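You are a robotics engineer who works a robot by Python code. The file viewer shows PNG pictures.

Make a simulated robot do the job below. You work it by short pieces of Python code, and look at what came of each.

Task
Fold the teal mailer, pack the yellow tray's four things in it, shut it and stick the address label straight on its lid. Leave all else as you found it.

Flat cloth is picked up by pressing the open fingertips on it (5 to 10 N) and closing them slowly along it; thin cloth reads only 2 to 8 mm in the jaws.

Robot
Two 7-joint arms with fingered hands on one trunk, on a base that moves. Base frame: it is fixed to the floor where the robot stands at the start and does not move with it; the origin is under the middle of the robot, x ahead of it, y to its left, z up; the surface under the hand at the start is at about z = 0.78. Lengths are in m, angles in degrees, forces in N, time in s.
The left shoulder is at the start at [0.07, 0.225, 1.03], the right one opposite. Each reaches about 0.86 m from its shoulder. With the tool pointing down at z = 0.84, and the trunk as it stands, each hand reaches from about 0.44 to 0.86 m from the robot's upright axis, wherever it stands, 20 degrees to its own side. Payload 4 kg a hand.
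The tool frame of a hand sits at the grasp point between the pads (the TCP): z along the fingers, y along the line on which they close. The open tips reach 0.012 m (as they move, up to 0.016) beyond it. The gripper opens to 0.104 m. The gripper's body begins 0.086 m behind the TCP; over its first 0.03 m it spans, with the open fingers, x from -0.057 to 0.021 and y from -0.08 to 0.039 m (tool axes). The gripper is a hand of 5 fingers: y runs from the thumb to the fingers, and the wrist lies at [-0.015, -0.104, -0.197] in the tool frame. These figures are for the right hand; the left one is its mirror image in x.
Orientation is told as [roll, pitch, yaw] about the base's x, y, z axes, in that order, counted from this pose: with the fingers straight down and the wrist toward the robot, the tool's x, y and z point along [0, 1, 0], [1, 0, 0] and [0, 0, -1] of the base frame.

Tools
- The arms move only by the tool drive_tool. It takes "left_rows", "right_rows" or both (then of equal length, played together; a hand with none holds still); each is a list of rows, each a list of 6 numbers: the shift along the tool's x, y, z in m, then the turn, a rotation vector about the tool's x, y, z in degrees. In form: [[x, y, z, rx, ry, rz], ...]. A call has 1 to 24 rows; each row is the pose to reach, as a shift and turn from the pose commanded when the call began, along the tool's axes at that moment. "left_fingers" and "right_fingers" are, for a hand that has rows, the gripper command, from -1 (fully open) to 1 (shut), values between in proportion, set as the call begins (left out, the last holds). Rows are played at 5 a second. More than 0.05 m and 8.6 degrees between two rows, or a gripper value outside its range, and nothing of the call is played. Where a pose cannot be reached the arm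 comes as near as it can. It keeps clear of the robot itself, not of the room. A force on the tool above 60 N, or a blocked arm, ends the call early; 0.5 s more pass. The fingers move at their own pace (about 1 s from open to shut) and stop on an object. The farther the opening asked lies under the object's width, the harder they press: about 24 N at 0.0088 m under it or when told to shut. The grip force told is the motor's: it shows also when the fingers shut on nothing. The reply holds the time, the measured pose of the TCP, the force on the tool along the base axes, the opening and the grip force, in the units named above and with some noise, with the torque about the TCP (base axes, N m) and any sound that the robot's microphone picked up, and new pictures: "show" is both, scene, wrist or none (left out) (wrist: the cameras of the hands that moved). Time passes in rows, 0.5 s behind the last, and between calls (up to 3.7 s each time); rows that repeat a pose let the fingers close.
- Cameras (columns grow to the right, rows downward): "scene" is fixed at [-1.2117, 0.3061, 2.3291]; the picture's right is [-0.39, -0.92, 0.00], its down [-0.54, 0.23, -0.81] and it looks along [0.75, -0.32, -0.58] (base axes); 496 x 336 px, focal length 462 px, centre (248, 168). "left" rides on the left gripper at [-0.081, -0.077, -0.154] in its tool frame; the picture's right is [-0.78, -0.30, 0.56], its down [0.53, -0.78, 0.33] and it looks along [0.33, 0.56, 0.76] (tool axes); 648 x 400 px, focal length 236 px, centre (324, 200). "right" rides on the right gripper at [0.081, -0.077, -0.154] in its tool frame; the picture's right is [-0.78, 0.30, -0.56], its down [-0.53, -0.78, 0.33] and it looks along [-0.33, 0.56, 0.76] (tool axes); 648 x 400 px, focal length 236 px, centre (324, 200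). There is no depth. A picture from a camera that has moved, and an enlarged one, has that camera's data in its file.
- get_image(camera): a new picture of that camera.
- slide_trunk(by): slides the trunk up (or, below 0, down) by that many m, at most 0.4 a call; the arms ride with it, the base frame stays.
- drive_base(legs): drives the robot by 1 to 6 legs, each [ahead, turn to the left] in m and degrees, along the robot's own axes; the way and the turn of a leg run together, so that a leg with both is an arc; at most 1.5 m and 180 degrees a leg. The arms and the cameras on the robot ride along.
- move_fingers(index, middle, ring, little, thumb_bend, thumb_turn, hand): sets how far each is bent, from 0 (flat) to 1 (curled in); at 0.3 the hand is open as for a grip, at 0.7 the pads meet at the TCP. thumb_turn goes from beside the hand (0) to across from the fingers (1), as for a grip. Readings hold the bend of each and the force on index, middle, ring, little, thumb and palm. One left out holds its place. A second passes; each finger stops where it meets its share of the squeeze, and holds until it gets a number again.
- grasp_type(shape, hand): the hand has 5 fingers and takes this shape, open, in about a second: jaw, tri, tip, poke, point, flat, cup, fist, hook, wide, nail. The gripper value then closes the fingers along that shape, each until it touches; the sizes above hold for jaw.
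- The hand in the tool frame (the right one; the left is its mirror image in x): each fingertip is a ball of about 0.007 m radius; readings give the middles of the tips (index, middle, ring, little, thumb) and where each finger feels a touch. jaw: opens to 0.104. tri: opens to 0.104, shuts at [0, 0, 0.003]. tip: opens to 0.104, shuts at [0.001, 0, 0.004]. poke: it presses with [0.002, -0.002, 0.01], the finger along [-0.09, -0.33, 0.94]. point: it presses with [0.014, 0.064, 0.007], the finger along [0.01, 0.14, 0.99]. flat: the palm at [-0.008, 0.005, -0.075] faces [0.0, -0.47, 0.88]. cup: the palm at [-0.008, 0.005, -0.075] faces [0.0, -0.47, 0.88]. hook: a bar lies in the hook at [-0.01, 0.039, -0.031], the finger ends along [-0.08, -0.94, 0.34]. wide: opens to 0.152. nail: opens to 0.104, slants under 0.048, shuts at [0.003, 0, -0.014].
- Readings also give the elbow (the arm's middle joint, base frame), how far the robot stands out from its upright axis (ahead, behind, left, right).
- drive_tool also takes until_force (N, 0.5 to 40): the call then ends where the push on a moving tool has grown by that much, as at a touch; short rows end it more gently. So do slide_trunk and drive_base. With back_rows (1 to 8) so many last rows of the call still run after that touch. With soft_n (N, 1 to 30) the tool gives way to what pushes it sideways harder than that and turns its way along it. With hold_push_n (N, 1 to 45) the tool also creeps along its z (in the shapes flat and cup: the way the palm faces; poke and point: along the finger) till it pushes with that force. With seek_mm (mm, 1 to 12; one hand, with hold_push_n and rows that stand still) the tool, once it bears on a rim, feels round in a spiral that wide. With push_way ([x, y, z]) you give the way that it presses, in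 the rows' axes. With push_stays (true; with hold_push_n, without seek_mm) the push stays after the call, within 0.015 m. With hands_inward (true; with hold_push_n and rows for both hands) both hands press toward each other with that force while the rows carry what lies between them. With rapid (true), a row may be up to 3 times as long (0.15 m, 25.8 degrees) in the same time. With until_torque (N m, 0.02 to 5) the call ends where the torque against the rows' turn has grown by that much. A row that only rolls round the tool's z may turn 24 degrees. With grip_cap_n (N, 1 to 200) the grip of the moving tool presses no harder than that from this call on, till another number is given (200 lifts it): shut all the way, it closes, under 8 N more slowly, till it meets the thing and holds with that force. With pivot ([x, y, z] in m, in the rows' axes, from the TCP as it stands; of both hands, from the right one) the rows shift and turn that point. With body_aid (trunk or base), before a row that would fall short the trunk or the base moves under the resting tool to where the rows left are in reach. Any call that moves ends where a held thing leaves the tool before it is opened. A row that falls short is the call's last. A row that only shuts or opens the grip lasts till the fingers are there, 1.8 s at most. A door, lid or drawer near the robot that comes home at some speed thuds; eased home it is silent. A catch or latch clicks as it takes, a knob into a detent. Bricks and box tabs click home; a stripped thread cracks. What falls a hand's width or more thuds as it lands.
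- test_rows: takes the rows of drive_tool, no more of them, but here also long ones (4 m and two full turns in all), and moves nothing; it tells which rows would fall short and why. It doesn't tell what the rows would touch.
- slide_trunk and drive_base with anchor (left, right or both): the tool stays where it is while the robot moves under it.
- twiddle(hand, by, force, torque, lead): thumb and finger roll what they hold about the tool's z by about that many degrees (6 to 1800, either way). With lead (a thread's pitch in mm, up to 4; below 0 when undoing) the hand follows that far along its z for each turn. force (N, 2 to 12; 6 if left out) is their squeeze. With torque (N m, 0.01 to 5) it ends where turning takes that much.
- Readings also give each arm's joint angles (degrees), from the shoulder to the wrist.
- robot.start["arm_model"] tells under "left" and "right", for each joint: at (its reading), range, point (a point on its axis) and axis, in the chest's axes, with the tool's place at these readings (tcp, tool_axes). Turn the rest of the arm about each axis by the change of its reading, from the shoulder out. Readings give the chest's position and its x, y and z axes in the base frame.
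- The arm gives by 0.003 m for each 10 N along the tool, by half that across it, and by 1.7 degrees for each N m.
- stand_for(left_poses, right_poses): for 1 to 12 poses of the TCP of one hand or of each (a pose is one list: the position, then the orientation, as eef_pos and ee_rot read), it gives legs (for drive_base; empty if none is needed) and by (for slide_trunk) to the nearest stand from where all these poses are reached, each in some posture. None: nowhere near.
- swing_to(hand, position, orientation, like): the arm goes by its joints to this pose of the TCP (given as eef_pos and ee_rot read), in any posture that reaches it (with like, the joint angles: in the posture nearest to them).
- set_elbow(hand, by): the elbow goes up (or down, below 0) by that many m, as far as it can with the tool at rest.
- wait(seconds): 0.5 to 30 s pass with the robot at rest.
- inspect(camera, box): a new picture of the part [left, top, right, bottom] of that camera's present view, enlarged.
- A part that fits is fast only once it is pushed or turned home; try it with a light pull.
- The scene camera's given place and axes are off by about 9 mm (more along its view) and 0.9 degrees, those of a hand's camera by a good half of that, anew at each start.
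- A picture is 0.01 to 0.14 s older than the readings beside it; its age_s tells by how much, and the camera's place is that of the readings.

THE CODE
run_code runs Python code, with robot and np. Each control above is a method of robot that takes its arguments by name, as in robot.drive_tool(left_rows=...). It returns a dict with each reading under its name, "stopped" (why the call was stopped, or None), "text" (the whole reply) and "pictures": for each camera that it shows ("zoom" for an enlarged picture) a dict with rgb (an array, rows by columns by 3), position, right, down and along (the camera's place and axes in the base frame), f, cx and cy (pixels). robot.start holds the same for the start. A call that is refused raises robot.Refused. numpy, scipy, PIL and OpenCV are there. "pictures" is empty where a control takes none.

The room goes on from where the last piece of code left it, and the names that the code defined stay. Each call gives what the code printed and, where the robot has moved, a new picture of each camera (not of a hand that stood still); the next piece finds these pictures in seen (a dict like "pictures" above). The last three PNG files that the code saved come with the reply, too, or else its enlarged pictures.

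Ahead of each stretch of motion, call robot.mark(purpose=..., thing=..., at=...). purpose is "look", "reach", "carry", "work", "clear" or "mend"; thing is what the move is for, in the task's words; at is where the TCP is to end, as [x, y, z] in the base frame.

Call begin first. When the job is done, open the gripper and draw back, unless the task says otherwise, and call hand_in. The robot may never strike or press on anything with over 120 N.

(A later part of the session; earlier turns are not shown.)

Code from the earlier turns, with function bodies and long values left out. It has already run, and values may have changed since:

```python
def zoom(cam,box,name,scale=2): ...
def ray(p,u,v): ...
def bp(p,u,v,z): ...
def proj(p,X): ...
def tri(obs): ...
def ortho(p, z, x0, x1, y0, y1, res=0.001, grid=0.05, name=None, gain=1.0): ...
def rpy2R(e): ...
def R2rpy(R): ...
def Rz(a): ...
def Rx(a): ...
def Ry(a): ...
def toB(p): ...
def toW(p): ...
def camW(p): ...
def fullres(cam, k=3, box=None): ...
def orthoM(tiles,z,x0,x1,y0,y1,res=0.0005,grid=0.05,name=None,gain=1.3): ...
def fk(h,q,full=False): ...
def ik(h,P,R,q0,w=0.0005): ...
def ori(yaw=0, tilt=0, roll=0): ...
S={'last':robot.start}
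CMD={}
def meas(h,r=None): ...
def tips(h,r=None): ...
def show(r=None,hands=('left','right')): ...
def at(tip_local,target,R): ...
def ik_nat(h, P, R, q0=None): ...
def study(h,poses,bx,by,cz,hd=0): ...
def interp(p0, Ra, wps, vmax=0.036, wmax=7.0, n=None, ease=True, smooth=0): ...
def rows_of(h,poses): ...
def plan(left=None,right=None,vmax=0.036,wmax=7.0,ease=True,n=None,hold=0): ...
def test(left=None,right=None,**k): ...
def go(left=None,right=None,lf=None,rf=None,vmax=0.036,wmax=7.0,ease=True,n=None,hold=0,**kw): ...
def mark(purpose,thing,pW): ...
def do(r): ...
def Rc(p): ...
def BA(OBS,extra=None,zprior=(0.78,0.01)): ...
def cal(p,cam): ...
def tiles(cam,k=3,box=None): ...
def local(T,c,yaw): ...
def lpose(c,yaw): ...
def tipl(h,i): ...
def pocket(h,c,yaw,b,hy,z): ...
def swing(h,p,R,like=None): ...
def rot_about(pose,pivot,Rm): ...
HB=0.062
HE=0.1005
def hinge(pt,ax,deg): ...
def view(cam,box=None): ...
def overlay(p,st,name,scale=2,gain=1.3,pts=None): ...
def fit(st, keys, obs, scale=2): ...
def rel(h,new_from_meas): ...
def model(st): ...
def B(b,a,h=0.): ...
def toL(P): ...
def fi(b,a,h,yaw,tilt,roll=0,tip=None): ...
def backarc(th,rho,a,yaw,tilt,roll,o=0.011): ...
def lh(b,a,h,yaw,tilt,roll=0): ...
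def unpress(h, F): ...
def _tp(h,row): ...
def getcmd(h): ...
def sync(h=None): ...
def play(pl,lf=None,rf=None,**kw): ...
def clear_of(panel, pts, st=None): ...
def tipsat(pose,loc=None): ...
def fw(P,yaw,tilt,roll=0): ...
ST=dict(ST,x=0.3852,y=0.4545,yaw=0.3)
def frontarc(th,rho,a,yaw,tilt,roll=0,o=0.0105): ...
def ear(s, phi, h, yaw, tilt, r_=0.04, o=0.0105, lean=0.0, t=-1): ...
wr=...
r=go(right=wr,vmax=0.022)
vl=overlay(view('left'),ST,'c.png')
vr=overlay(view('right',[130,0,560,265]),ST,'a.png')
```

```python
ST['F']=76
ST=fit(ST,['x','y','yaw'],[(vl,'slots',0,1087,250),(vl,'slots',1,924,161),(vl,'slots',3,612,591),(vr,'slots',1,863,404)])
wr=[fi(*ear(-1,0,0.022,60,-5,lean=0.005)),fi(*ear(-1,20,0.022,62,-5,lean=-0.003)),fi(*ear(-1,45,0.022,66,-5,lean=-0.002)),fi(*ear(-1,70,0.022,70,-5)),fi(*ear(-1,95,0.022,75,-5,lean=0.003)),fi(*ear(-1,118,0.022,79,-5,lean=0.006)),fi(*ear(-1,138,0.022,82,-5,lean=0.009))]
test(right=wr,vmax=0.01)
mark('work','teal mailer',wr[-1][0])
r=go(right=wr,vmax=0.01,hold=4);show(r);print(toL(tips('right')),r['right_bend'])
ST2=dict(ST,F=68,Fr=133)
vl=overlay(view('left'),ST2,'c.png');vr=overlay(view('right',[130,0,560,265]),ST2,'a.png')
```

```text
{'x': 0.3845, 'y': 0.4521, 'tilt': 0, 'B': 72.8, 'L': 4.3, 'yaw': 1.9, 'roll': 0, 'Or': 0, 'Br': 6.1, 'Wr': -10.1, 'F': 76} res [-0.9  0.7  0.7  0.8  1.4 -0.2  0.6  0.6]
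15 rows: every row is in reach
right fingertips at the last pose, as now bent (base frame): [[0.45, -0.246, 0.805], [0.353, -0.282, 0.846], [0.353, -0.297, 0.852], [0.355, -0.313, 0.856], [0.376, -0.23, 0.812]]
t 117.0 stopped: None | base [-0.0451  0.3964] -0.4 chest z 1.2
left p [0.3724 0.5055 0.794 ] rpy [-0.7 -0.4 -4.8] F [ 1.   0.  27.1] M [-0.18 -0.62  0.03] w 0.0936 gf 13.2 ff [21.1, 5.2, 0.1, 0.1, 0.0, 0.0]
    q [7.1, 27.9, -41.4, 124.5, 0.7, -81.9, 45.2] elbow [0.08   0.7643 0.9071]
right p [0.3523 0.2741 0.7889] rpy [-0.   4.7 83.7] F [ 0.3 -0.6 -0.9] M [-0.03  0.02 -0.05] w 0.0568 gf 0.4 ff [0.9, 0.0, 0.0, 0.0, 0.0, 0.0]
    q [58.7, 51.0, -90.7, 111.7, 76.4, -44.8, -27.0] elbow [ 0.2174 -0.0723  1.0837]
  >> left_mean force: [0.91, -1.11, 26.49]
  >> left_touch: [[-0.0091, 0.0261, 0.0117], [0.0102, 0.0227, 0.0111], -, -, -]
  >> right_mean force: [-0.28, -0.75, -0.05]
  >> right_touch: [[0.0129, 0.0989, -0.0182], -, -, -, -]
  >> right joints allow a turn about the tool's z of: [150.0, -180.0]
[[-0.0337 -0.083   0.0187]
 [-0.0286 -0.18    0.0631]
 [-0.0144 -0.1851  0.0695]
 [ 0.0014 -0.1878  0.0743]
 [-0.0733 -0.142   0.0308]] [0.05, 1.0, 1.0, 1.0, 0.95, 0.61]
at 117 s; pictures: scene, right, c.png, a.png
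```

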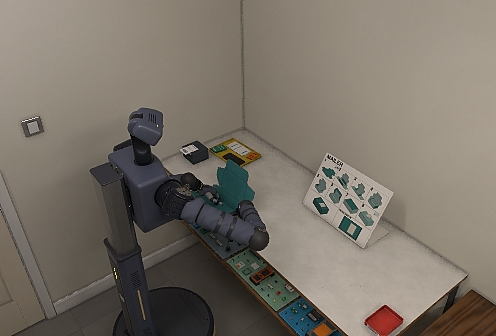

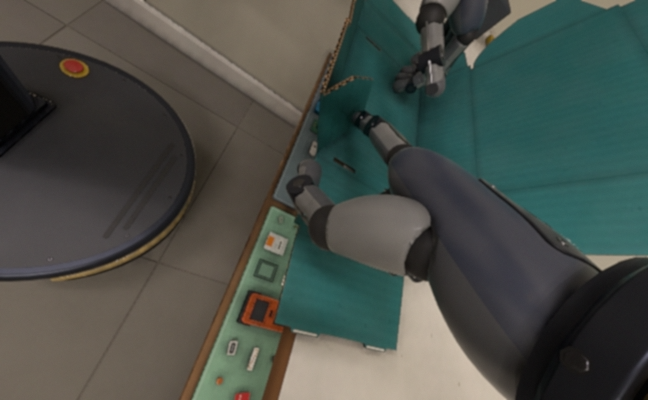

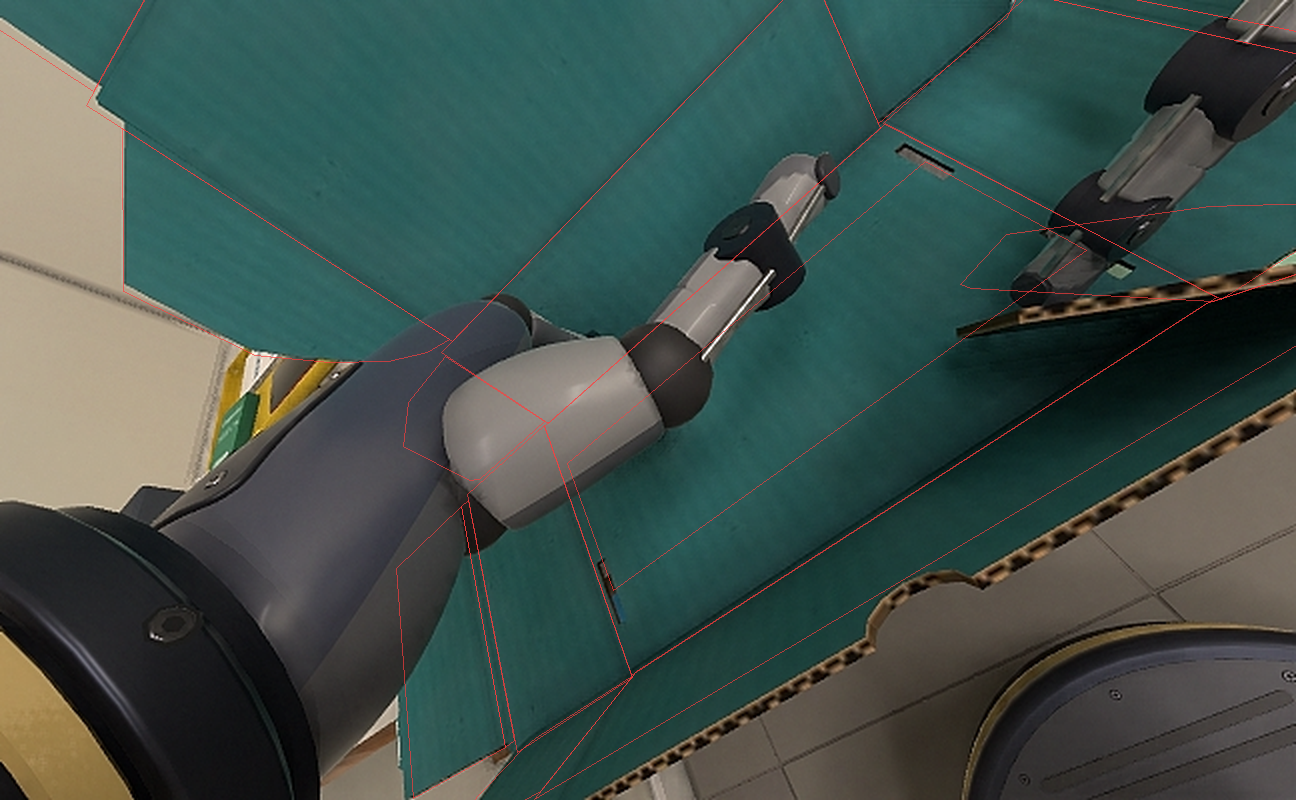

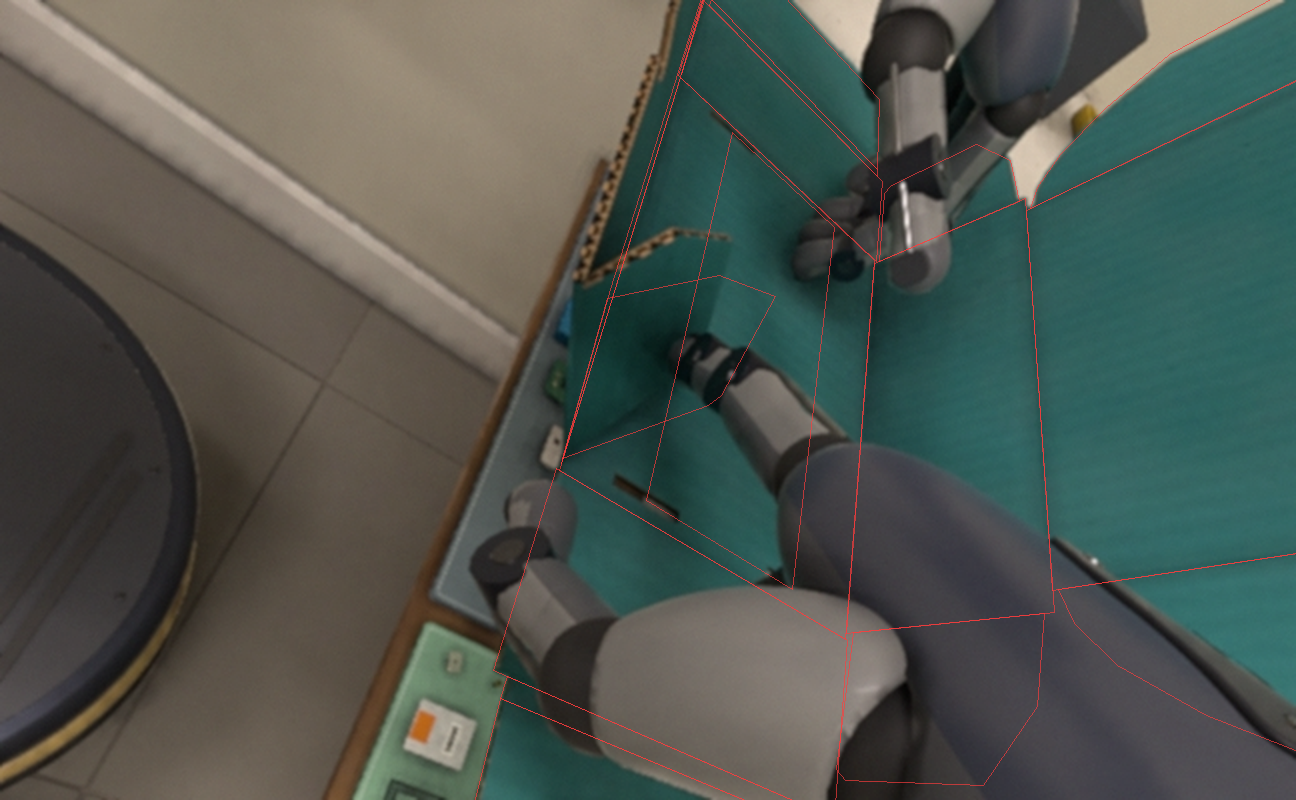

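```python
sync('right')
wr=[fi(-0.014,-0.112,0.022,84,-5),fi(0.0,-0.155,0.024,88,-5),fi(0.04,-0.182,0.025,94,-5),fi(0.085,-0.178,0.024,99,-5),fi(0.090,-0.146,0.022,100,-5)]
test(right=wr,vmax=0.024)
mark('reach','teal mailer',wr[-1][0])
r=go(right=wr,vmax=0.024);show(r,['right']);print(toL(tips('right')))
ST2=dict(ST,F=76,Fr=72)
vl=overlay(view('left'),ST2,'c.png');vr=overlay(view('right',[130,0,560,265]),ST2,'a.png')
```

```text
11 rows: every row is in reach
right fingertips at the last pose, as now bent (base frame): [[0.421, -0.376, 0.812], [0.34, -0.45, 0.846], [0.344, -0.465, 0.852], [0.351, -0.479, 0.856], [0.345, -0.391, 0.813]]
t 120.2 stopped: None | base [-0.0451  0.3964] -0.4 chest z 1.1989
right p [0.5104 0.2164 0.7898] rpy [ -0.2   4.7 102. ] F [-0.  -0.4  0.4] M [ 0.05 -0.    0.  ] w 0.0598 gf 0.0 ff [0.1, 0.1, 0.0, 0.1, 0.0, 0.0]
    q [64.5, 35.2, -82.8, 65.8, 107.1, -66.7, -81.8] elbow [ 0.2791 -0.0017  1.0814]
  >> left_touch: [[-0.0086, 0.0263, 0.0104], [0.0098, 0.0236, 0.0106], -, -, -]
  >> right joints allow a turn about the tool's z of: [230.0, -100.0]
[[ 0.0899 -0.1461  0.0244]
 [ 0.1279 -0.2398  0.0641]
 [ 0.143  -0.2402  0.0705]
 [ 0.1588 -0.2378  0.0753]
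 [ 0.0742 -0.218   0.0314]]
at 120 s; pictures: scene, right, c.png, a.png
```

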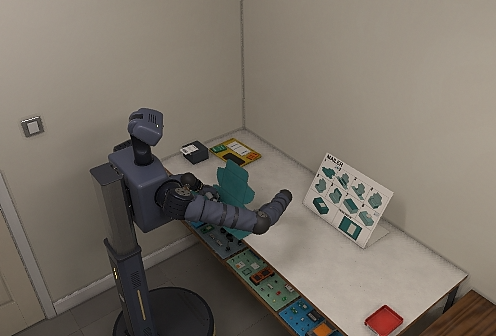

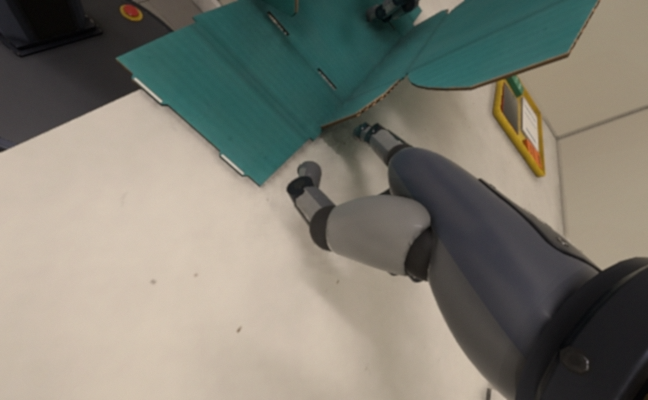

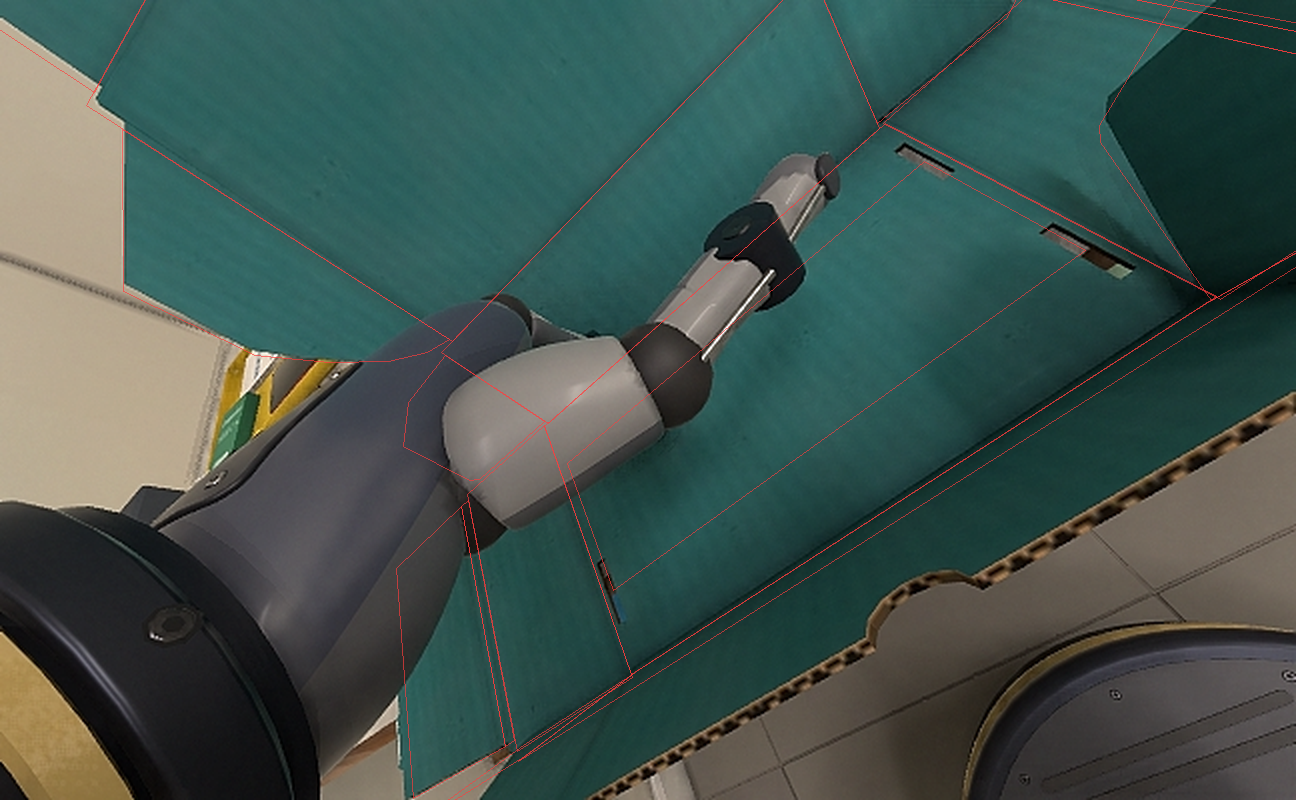

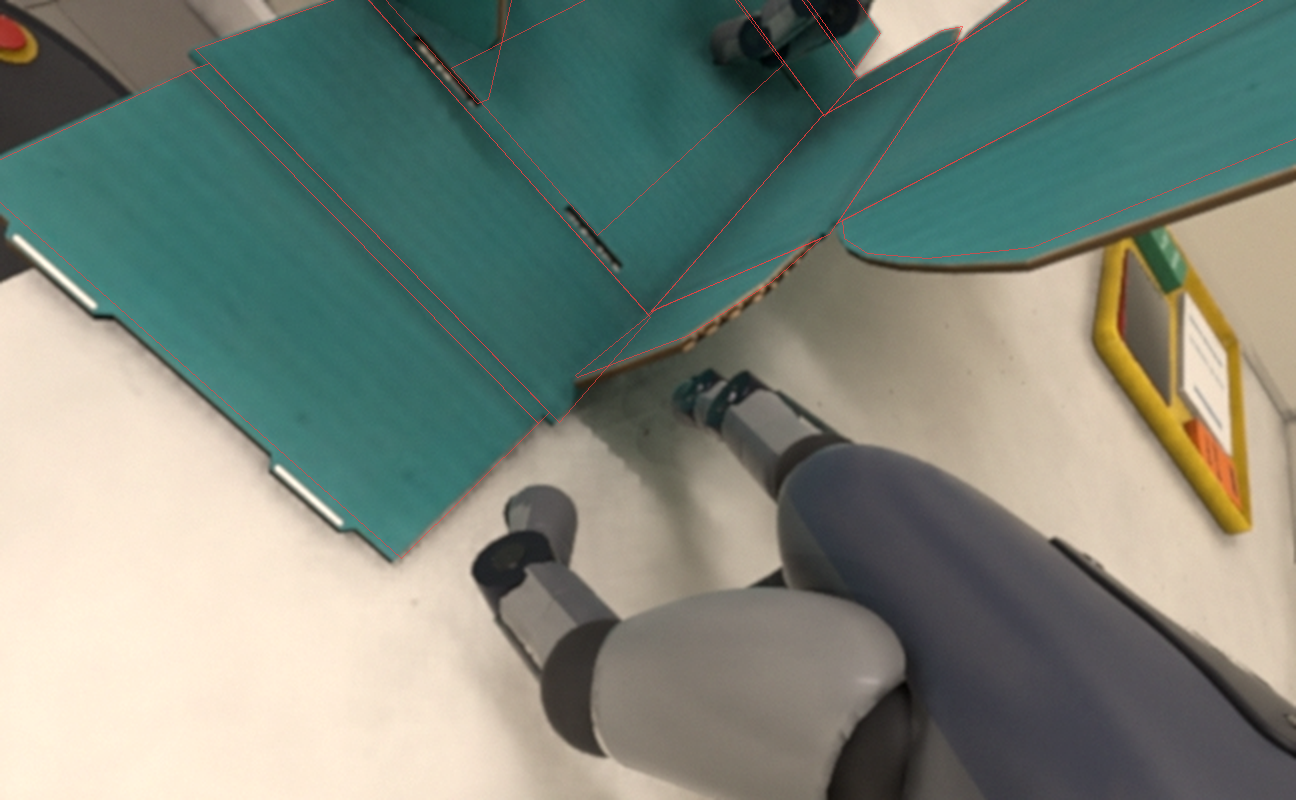

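```python
ST=dict(ST,F=60,Fr=86)
sync('right')
wr=[fi(*ear(1,6,0.022,100,-5,lean=0.007)),fi(*ear(1,25,0.022,97,-5,lean=0.002)),fi(*ear(1,48,0.022,93,-5,lean=0.002)),fi(*ear(1,72,0.022,88,-5,lean=0.003)),fi(*ear(1,95,0.022,84,-5,lean=0.005)),fi(*ear(1,116,0.022,81,-5,lean=0.008)),fi(*ear(1,134,0.022,78,-5,lean=0.010))]
test(right=wr,vmax=0.01)
mark('work','teal mailer',wr[-1][0])
r=go(right=wr,vmax=0.01,hold=4);show(r);print(toL(tips('right')),r['right_bend'])
ST2=dict(ST,B=60,Br=135)
vl=overlay(view('left'),ST2,'c.png');vr=overlay(view('right',[130,0,560,265]),ST2,'a.png')
```

```text
15 rows: every row is in reach
right fingertips at the last pose, as now bent (base frame): [[0.467, -0.316, 0.805], [0.369, -0.345, 0.846], [0.368, -0.36, 0.852], [0.368, -0.376, 0.856], [0.397, -0.294, 0.812]]
t 124.5 stopped: None | base [-0.0451  0.3964] -0.4 chest z 1.2013
left p [0.3723 0.5054 0.794 ] rpy [-0.7 -0.4 -4.8] F [ 1.5  0.4 26.7] M [-0.18 -0.71  0.06] w 0.0936 gf 12.7 ff [20.7, 5.4, 0.0, 0.1, 0.1, 0.0]
    q [7.1, 27.9, -41.4, 124.4, 0.6, -81.8, 45.2] elbow [0.0794 0.7651 0.9083]
right p [0.4174 0.2757 0.7891] rpy [ 0.   5.  80.1] F [-1.3 -0.6  1. ] M [ 0.07 -0.01  0.07] w 0.0639 gf 1.1 ff [0.7, 0.0, 0.1, 0.0, 0.1, 0.0]
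    q [62.5, 45.5, -90.3, 99.4, 84.1, -45.4, -31.9] elbow [ 0.2398 -0.0518  1.0875]
  >> left_mean force: [0.95, -1.23, 26.35]
  >> left_touch: [[-0.0092, 0.0263, 0.0108], [0.0102, 0.0234, 0.012], -, -, -]
  >> right_mean force: [-0.62, 0.38, 0.19]
  >> right_touch: [[0.008, 0.1089, -0.0295], -, -, -, -]
  >> right joints allow a turn about the tool's z of: [170.0, -160.0]
[[ 0.0364 -0.0746  0.0286]
 [ 0.0364 -0.1809  0.0633]
 [ 0.0503 -0.1869  0.0697]
 [ 0.0659 -0.1905  0.0745]
 [-0.0072 -0.1404  0.0324]] [0.0, 1.0, 1.0, 1.0, 0.96, 0.66]
at 125 s; pictures: scene, right, c.png, a.png
```

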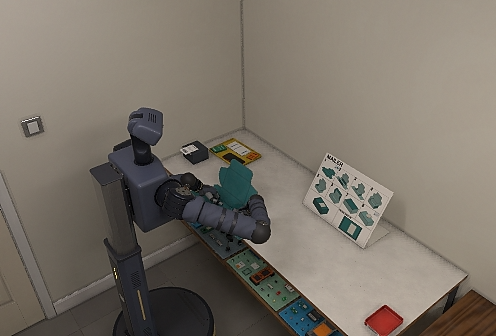

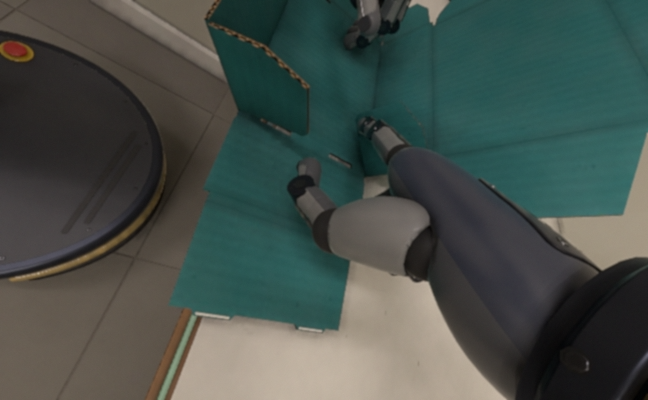

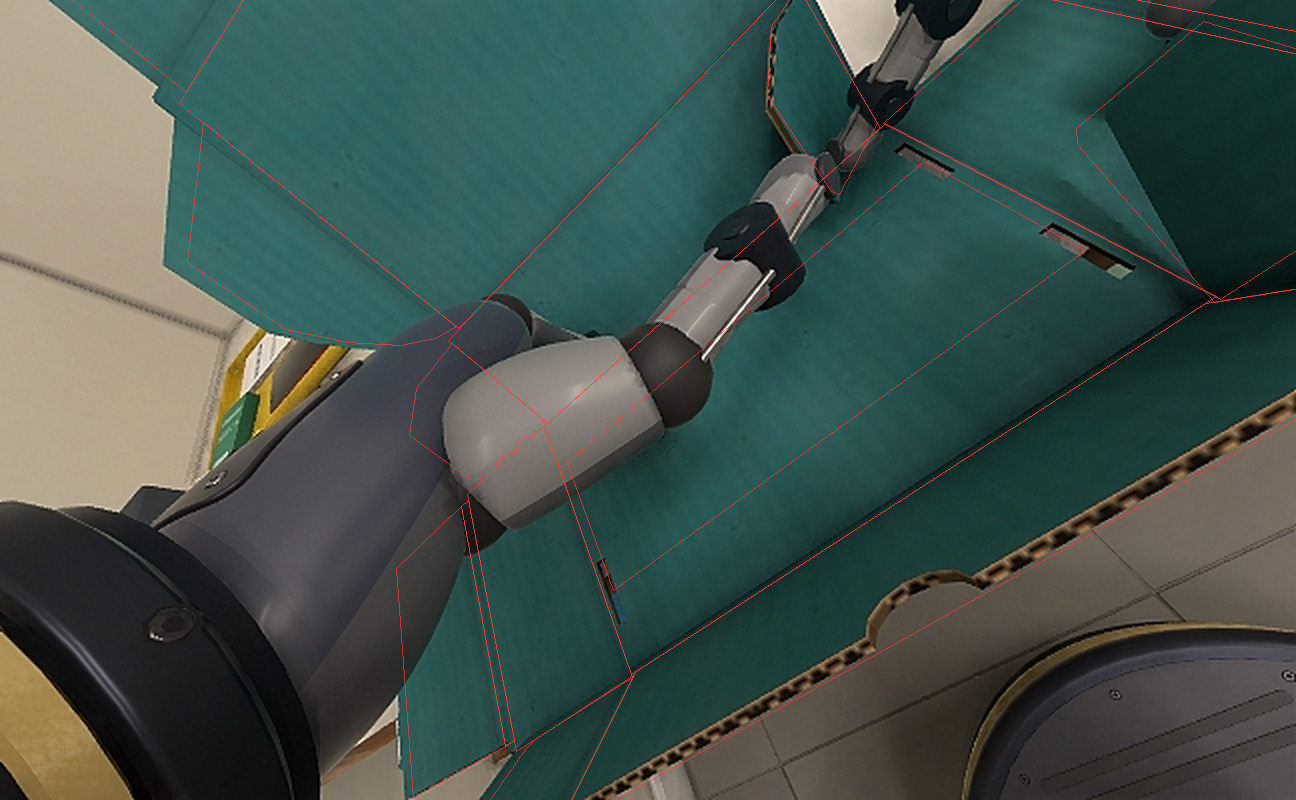

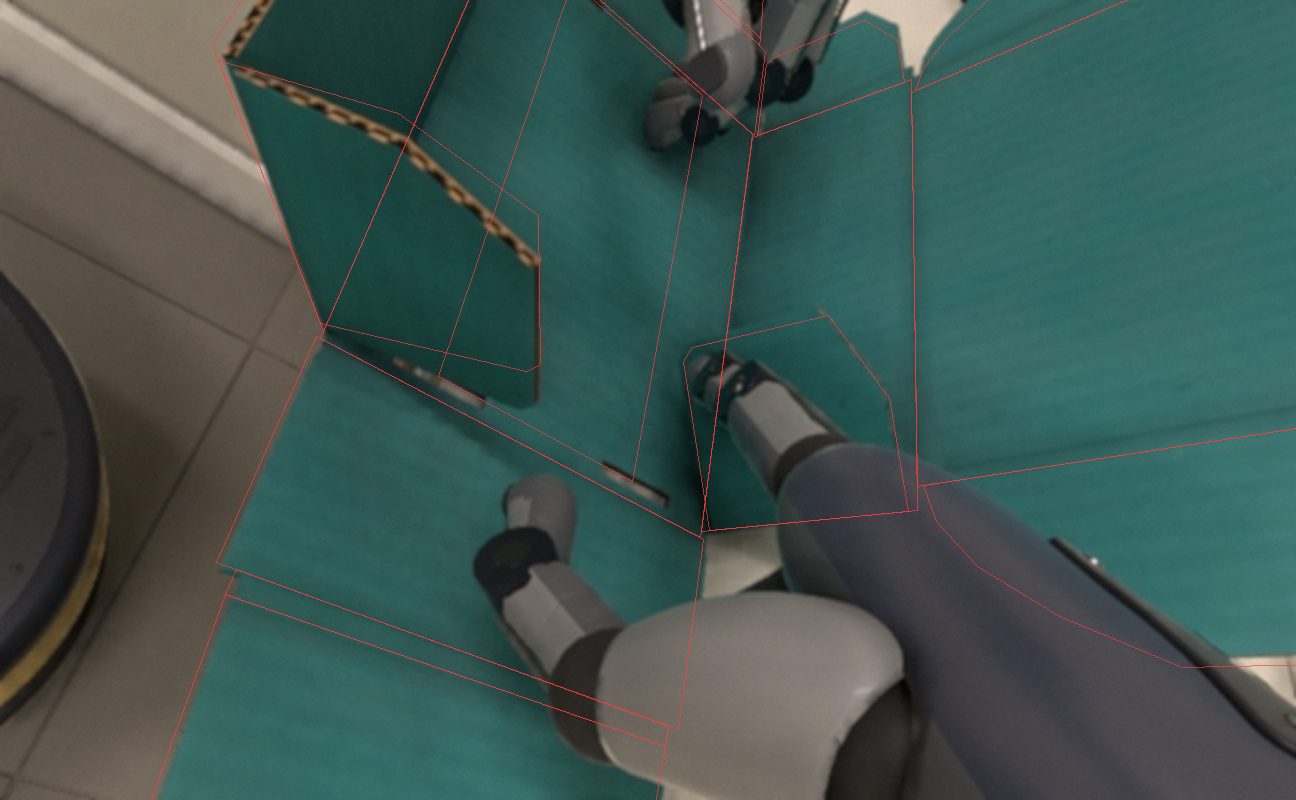

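```python
LM=np.array([0.011,0.0255,0.004])  # left middle tip
def lm(b,a,h,yaw,tilt,roll=0):
    R=ori(yaw+ST['yaw'],tilt,roll);return B(b,a,h)-R@LM,R
LT=np.array(S['last']['left_fingertips']);print(LT)
tgt=lm(0.015,-0.135,0.008,-80,14,-9)
print(toL(tipsat(tgt,LT)))
study('left',[('o',)+tgt],-0.045,0.396,1.2)
sync()
w1=[fi(0.02,-0.115,0.026,80,-5),fi(0.0,-0.165,0.034,74,-2),fi(-0.05,-0.215,0.04,55,12),fi(-0.085,-0.228,0.02,42,26),fi(-0.082,-0.230,-0.02,35,38),fi(-0.052,-0.222,-0.022,35,40)]
p,R=meas('left')
wl=[(p+[0,0,0.015],R),lm(0.012,0.04,0.06,-20,2),lm(0.012,-0.04,0.10,-50,8,-4),lm(0.013,-0.125,0.098,-76,12,-8),lm(0.015,-0.14,0.06,-80,14,-9),lm(0.015,-0.136,0.014,-80,14,-9)]
test(left=wl,right=w1)
```

```text
[[-0.005   0.0255  0.0029]
 [ 0.0107  0.0249  0.0028]
 [ 0.0272  0.0286  0.0001]
 [ 0.0431  0.0284 -0.0127]
 [-0.0921  0.0144 -0.0626]]
[[-0.0004 -0.1375  0.0116]
 [ 0.0147 -0.1342  0.0091]
 [ 0.0318 -0.1341  0.0099]
 [ 0.0486 -0.1278  0.0197]
 [-0.0804 -0.1245  0.0853]]
o        [ 36.  25. -62.  94.  74. -48. -29.] err 0.000 0.0 elbow [0.21 0.74 0.96] wrist [0.4  0.49 0.95]
15 rows: every row is in reach
left fingertips at the last pose, as now bent (base frame): [[0.402, -0.297, 0.8], [0.409, -0.312, 0.797], [0.414, -0.327, 0.798], [0.423, -0.342, 0.808], [0.39, -0.218, 0.873]]
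right fingertips at the last pose, as now bent (base frame): [[0.306, -0.271, 0.767], [0.215, -0.227, 0.719], [0.201, -0.234, 0.722], [0.188, -0.245, 0.724], [0.282, -0.215, 0.719]]
at 125 s; pictures: scene
```

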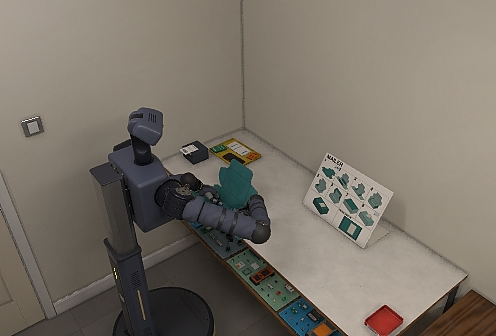

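```python
mark('reach','teal mailer',tgt[0])
L=interp(*CMD['left'],wl);L=[CMD['left']]*3+L
Rr=interp(*CMD['right'],w1,n=len(L))
r=play({'left':L,'right':Rr});show(r);print(toL(tips('left')));print(toL(tips('right')))
ST=dict(ST,B=64,Br=75,F=62,Fr=78)
vl=overlay(view('left'),ST,'c.png');vr=overlay(view('right'),ST,'a.png');vs=overlay(view('scene',[180,160,290,235]),ST,'b.png')
```

```text
t 129.9 stopped: None | base [-0.0451  0.3964] -0.4 chest z 1.2001
left p [0.3869 0.3408 0.7966] rpy [ -9.2 -13.8 -75.7] F [0.1 0.1 0.6] M [-0.02 -0.06 -0.03] w 0.0942 gf 0.1 ff [0.1, 0.0, 0.1, 0.6, 0.1, 0.0]
    q [29.4, 21.7, -52.1, 95.9, 68.1, -55.8, -30.8] elbow [0.1926 0.724  0.9363]
right p [0.3014 0.1829 0.6794] rpy [  0.3 -39.8  36.7] F [ 0.3 -0.3  0.2] M [ 0.01 -0.   -0.01] w 0.0595 gf 0.0 ff [0.1, 0.1, 0.0, 0.0, 0.1, 0.0]
    q [-31.5, 24.6, -3.0, 93.2, 134.1, -34.3, -124.0] elbow [-0.1149  0.0341  0.934 ]
  >> left_touch: [-, -, -, [0.0483, 0.023, -0.0561], -]
  >> left joints allow a turn about the tool's z of: [160.0, -100.0]
  >> right joints allow a turn about the tool's z of: [90.0, -290.0]
[[-0.0024 -0.1392  0.0179]
 [ 0.0149 -0.1366  0.0155]
 [ 0.0312 -0.1337  0.0166]
 [ 0.0487 -0.129   0.026 ]
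 [-0.0812 -0.1246  0.0918]]
[[-0.0502 -0.2243 -0.0233]
 [-0.1198 -0.2981 -0.0639]
 [-0.1168 -0.3141 -0.0616]
 [-0.1106 -0.3292 -0.0585]
 [-0.1114 -0.2318 -0.0643]]
at 130 s; pictures: scene, right, left, c.png, a.png, b.png
```

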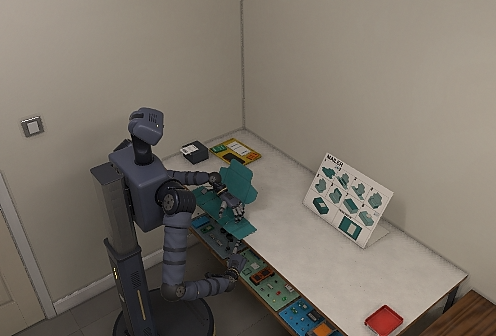

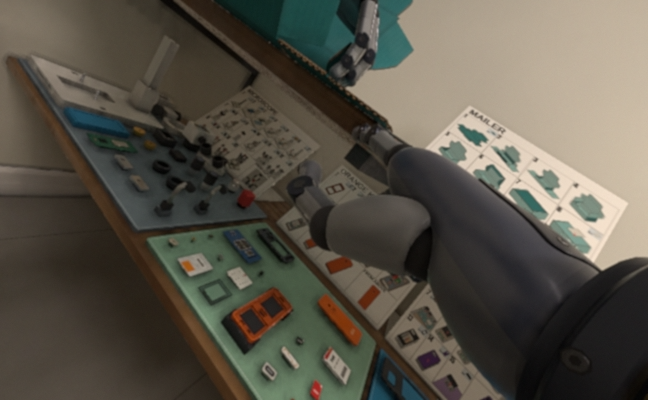

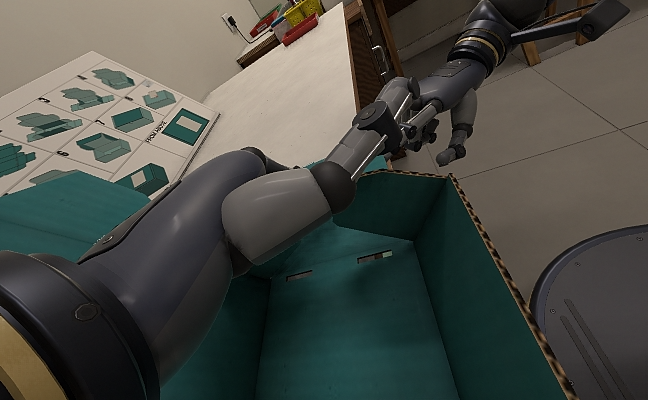

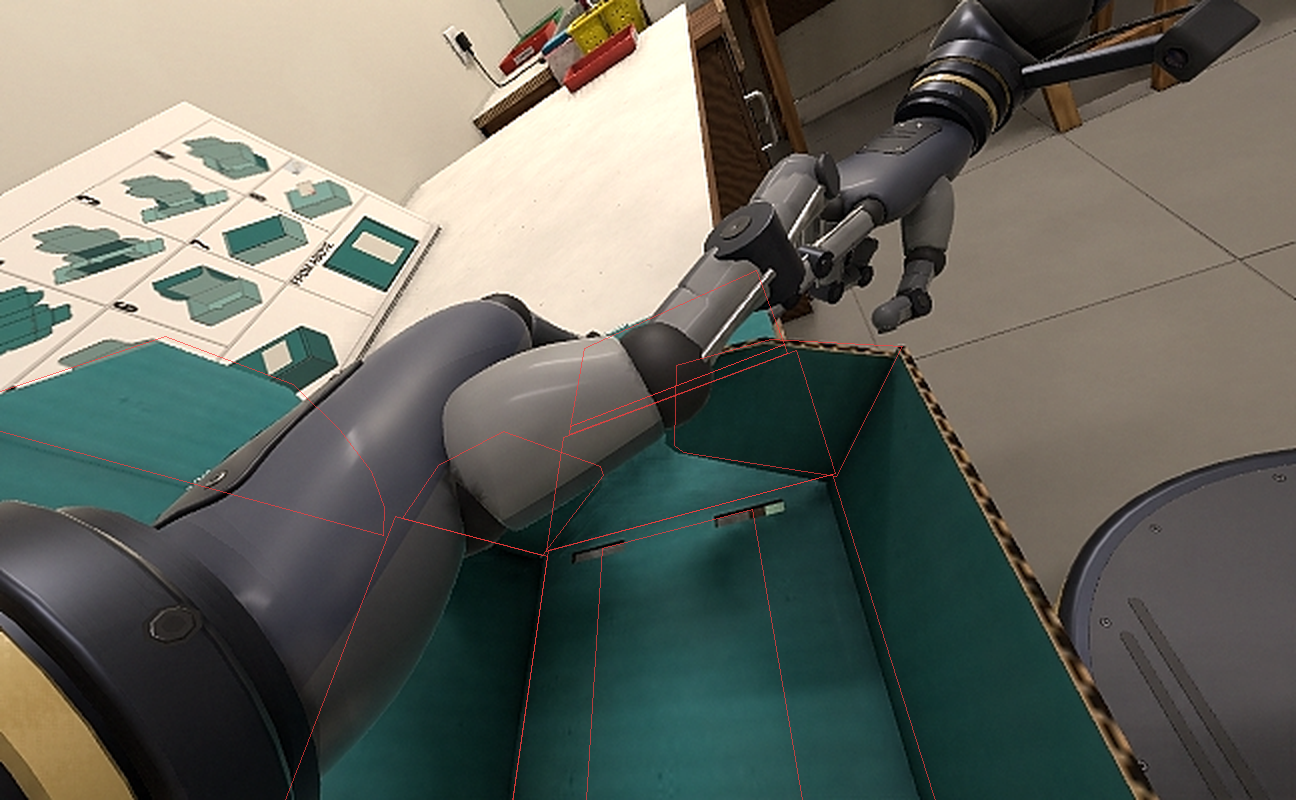

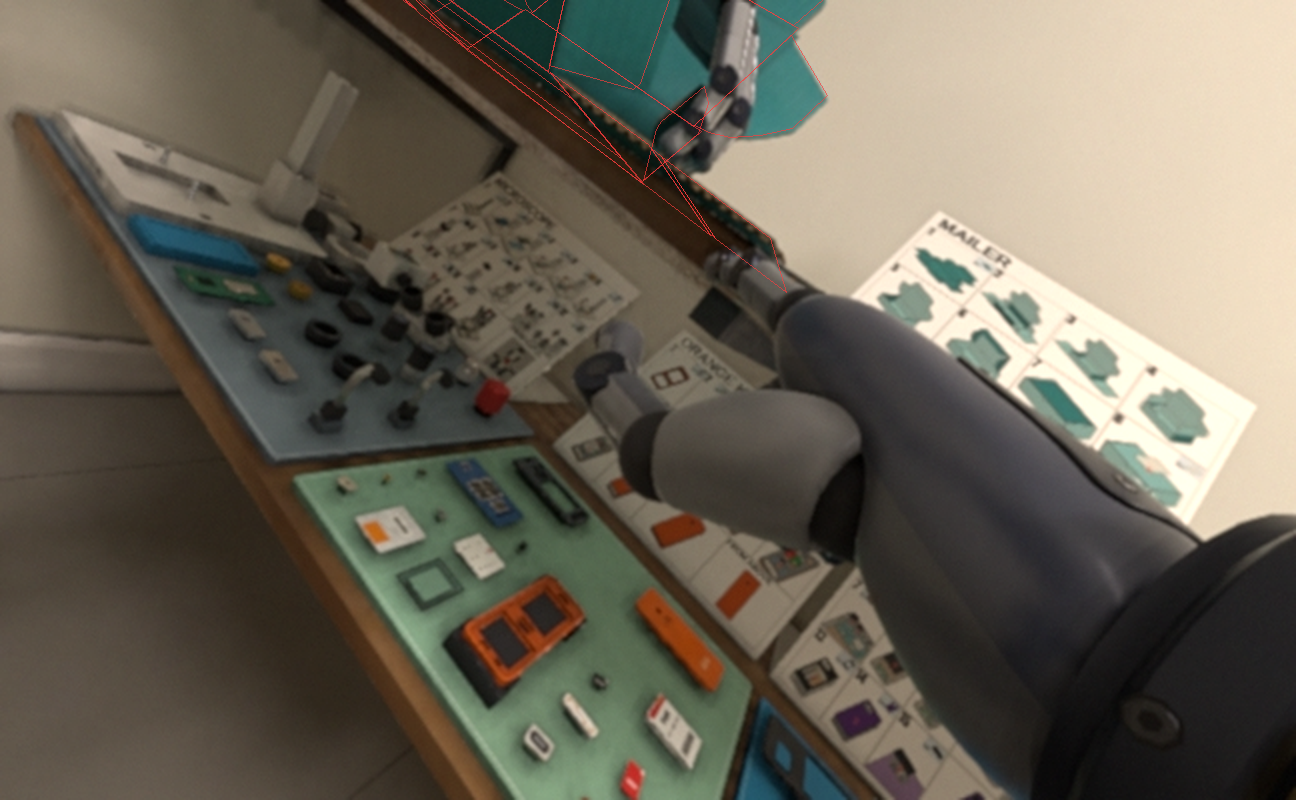

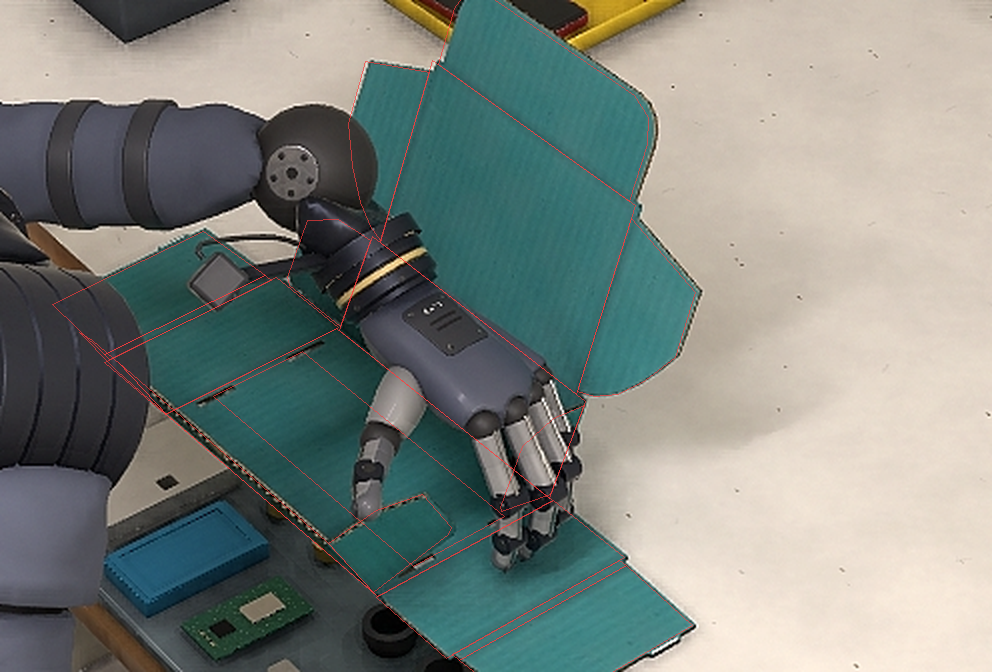

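```python
def down(h): return [float(x) for x in CMD[h][1].T@np.array([0,0,-1.])]
tgt=lm(0.004,-0.137,0.007,-80,10,-7)
mark('work','teal mailer',tgt[0])
r=go(left=[tgt],n=3,hold=3,hold_push_n=18,push_stays=True,push_way=down('left'));show(r,['left']);print(toL(tips('left')))
def innerarc(ps,rho,b,yaw,tilt,o=0.0105):
    t=np.radians(ps)
    return fi(b,-(0.1675+rho*np.cos(t)+o*np.sin(t)),-0.0012+rho*np.sin(t)-o*np.cos(t),yaw,tilt)
wr=[innerarc(0,0.055,-0.049,35,40),innerarc(20,0.055,-0.048,38,39),innerarc(40,0.054,-0.044,43,35),innerarc(60,0.053,-0.04,48,30),innerarc(80,0.052,-0.037,52,24),innerarc(98,0.052,-0.036,55,19)]
test(right=wr,vmax=0.009,wmax=4)
mark('work','teal mailer',wr[-1][0])
r=go(right=wr,vmax=0.009,wmax=4,hold=2);show(r);print(toL(tips('right')))
ST2=dict(ST,Sr=95,Ir=0)
vl=overlay(view('left'),ST2,'c.png');vr=overlay(view('right',[130,0,560,265]),ST2,'a.png');vs=overlay(view('scene',[200,180,282,236]),ST2,'b.png')
```

```text
t 131.7 stopped: None | base [-0.0451  0.3964] -0.4 chest z 1.2002
left p [0.3821 0.3378 0.7886] rpy [ -5.8 -11.5 -76.5] F [ 6.1  1.2 19.2] M [-0.41 -0.41  0.15] w 0.0942 gf 9.2 ff [1.0, 15.8, 2.2, 0.2, 0.0, 0.0]
    q [29.3, 21.2, -54.1, 97.3, 62.3, -55.8, -28.1] elbow [0.193  0.7261 0.9333]
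  >> left_mean force: [2.67, -5.44, 17.33]
  >> left_touch: [[-0.0004, 0.0281, 0.0118], [0.016, 0.0255, 0.009], [0.0306, 0.0271, 0.0084], -, -]
  >> right_mean force: [-0.11, -0.18, 0.02]
  >> left joints allow a turn about the tool's z of: [160.0, -90.0]
[[-0.0075 -0.1422  0.0085]
 [ 0.011  -0.1378  0.0082]
 [ 0.026  -0.1339  0.0087]
 [ 0.0431 -0.1317  0.0195]
 [-0.0897 -0.1312  0.0791]]
14 rows: every row is in reach
right fingertips at the last pose, as now bent (base frame): [[0.36, -0.273, 0.834], [0.251, -0.259, 0.832], [0.241, -0.271, 0.836], [0.234, -0.286, 0.84], [0.306, -0.228, 0.813]]
t 135.4 stopped: None | base [-0.0452  0.3964] -0.4 chest z 1.2012
left p [0.3804 0.3381 0.7883] rpy [ -5.9 -11.7 -76.8] F [ 1.3  4.2 18.5] M [-0.57 -0.45  0.12] w 0.0942 gf 12.9 ff [0.2, 23.7, 1.1, 0.3, 0.0, 0.0]
    q [29.1, 21.4, -54.1, 97.3, 62.6, -55.6, -28.5] elbow [0.1912 0.7261 0.9348]
right p [0.3191 0.2017 0.7785] rpy [  0.1 -19.1  56.5] F [-2.4 -6.1 -0.4] M [ 0.28 -0.03 -0.08] w 0.0575 gf 3.3 ff [6.6, 0.0, 0.1, 0.1, 0.2, 0.0]
    q [21.7, 73.6, -70.4, 118.2, 91.3, -4.8, -44.5] elbow [ 0.0709 -0.1418  1.0988]
  >> left_mean force: [4.57, -1.75, 19.1]
  >> left_touch: [-, [0.016, 0.0227, 0.0088], [0.0311, 0.0259, 0.0082], -, -]
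  >> right_mean force: [-4.44, -1.69, -0.8]
  >> right_touch: [[0.0206, 0.1033, -0.0241], -, -, -, -]
  >> right joints allow a turn about the tool's z of: [0.0, 0.0]
[[-0.0393 -0.1717  0.049 ]
 [-0.0797 -0.2738  0.0472]
 [-0.0708 -0.2868  0.0517]
 [-0.0591 -0.2979  0.0559]
 [-0.094  -0.214   0.029 ]]
at 135 s; pictures: scene, right, left, c.png, a.png, b.png
```

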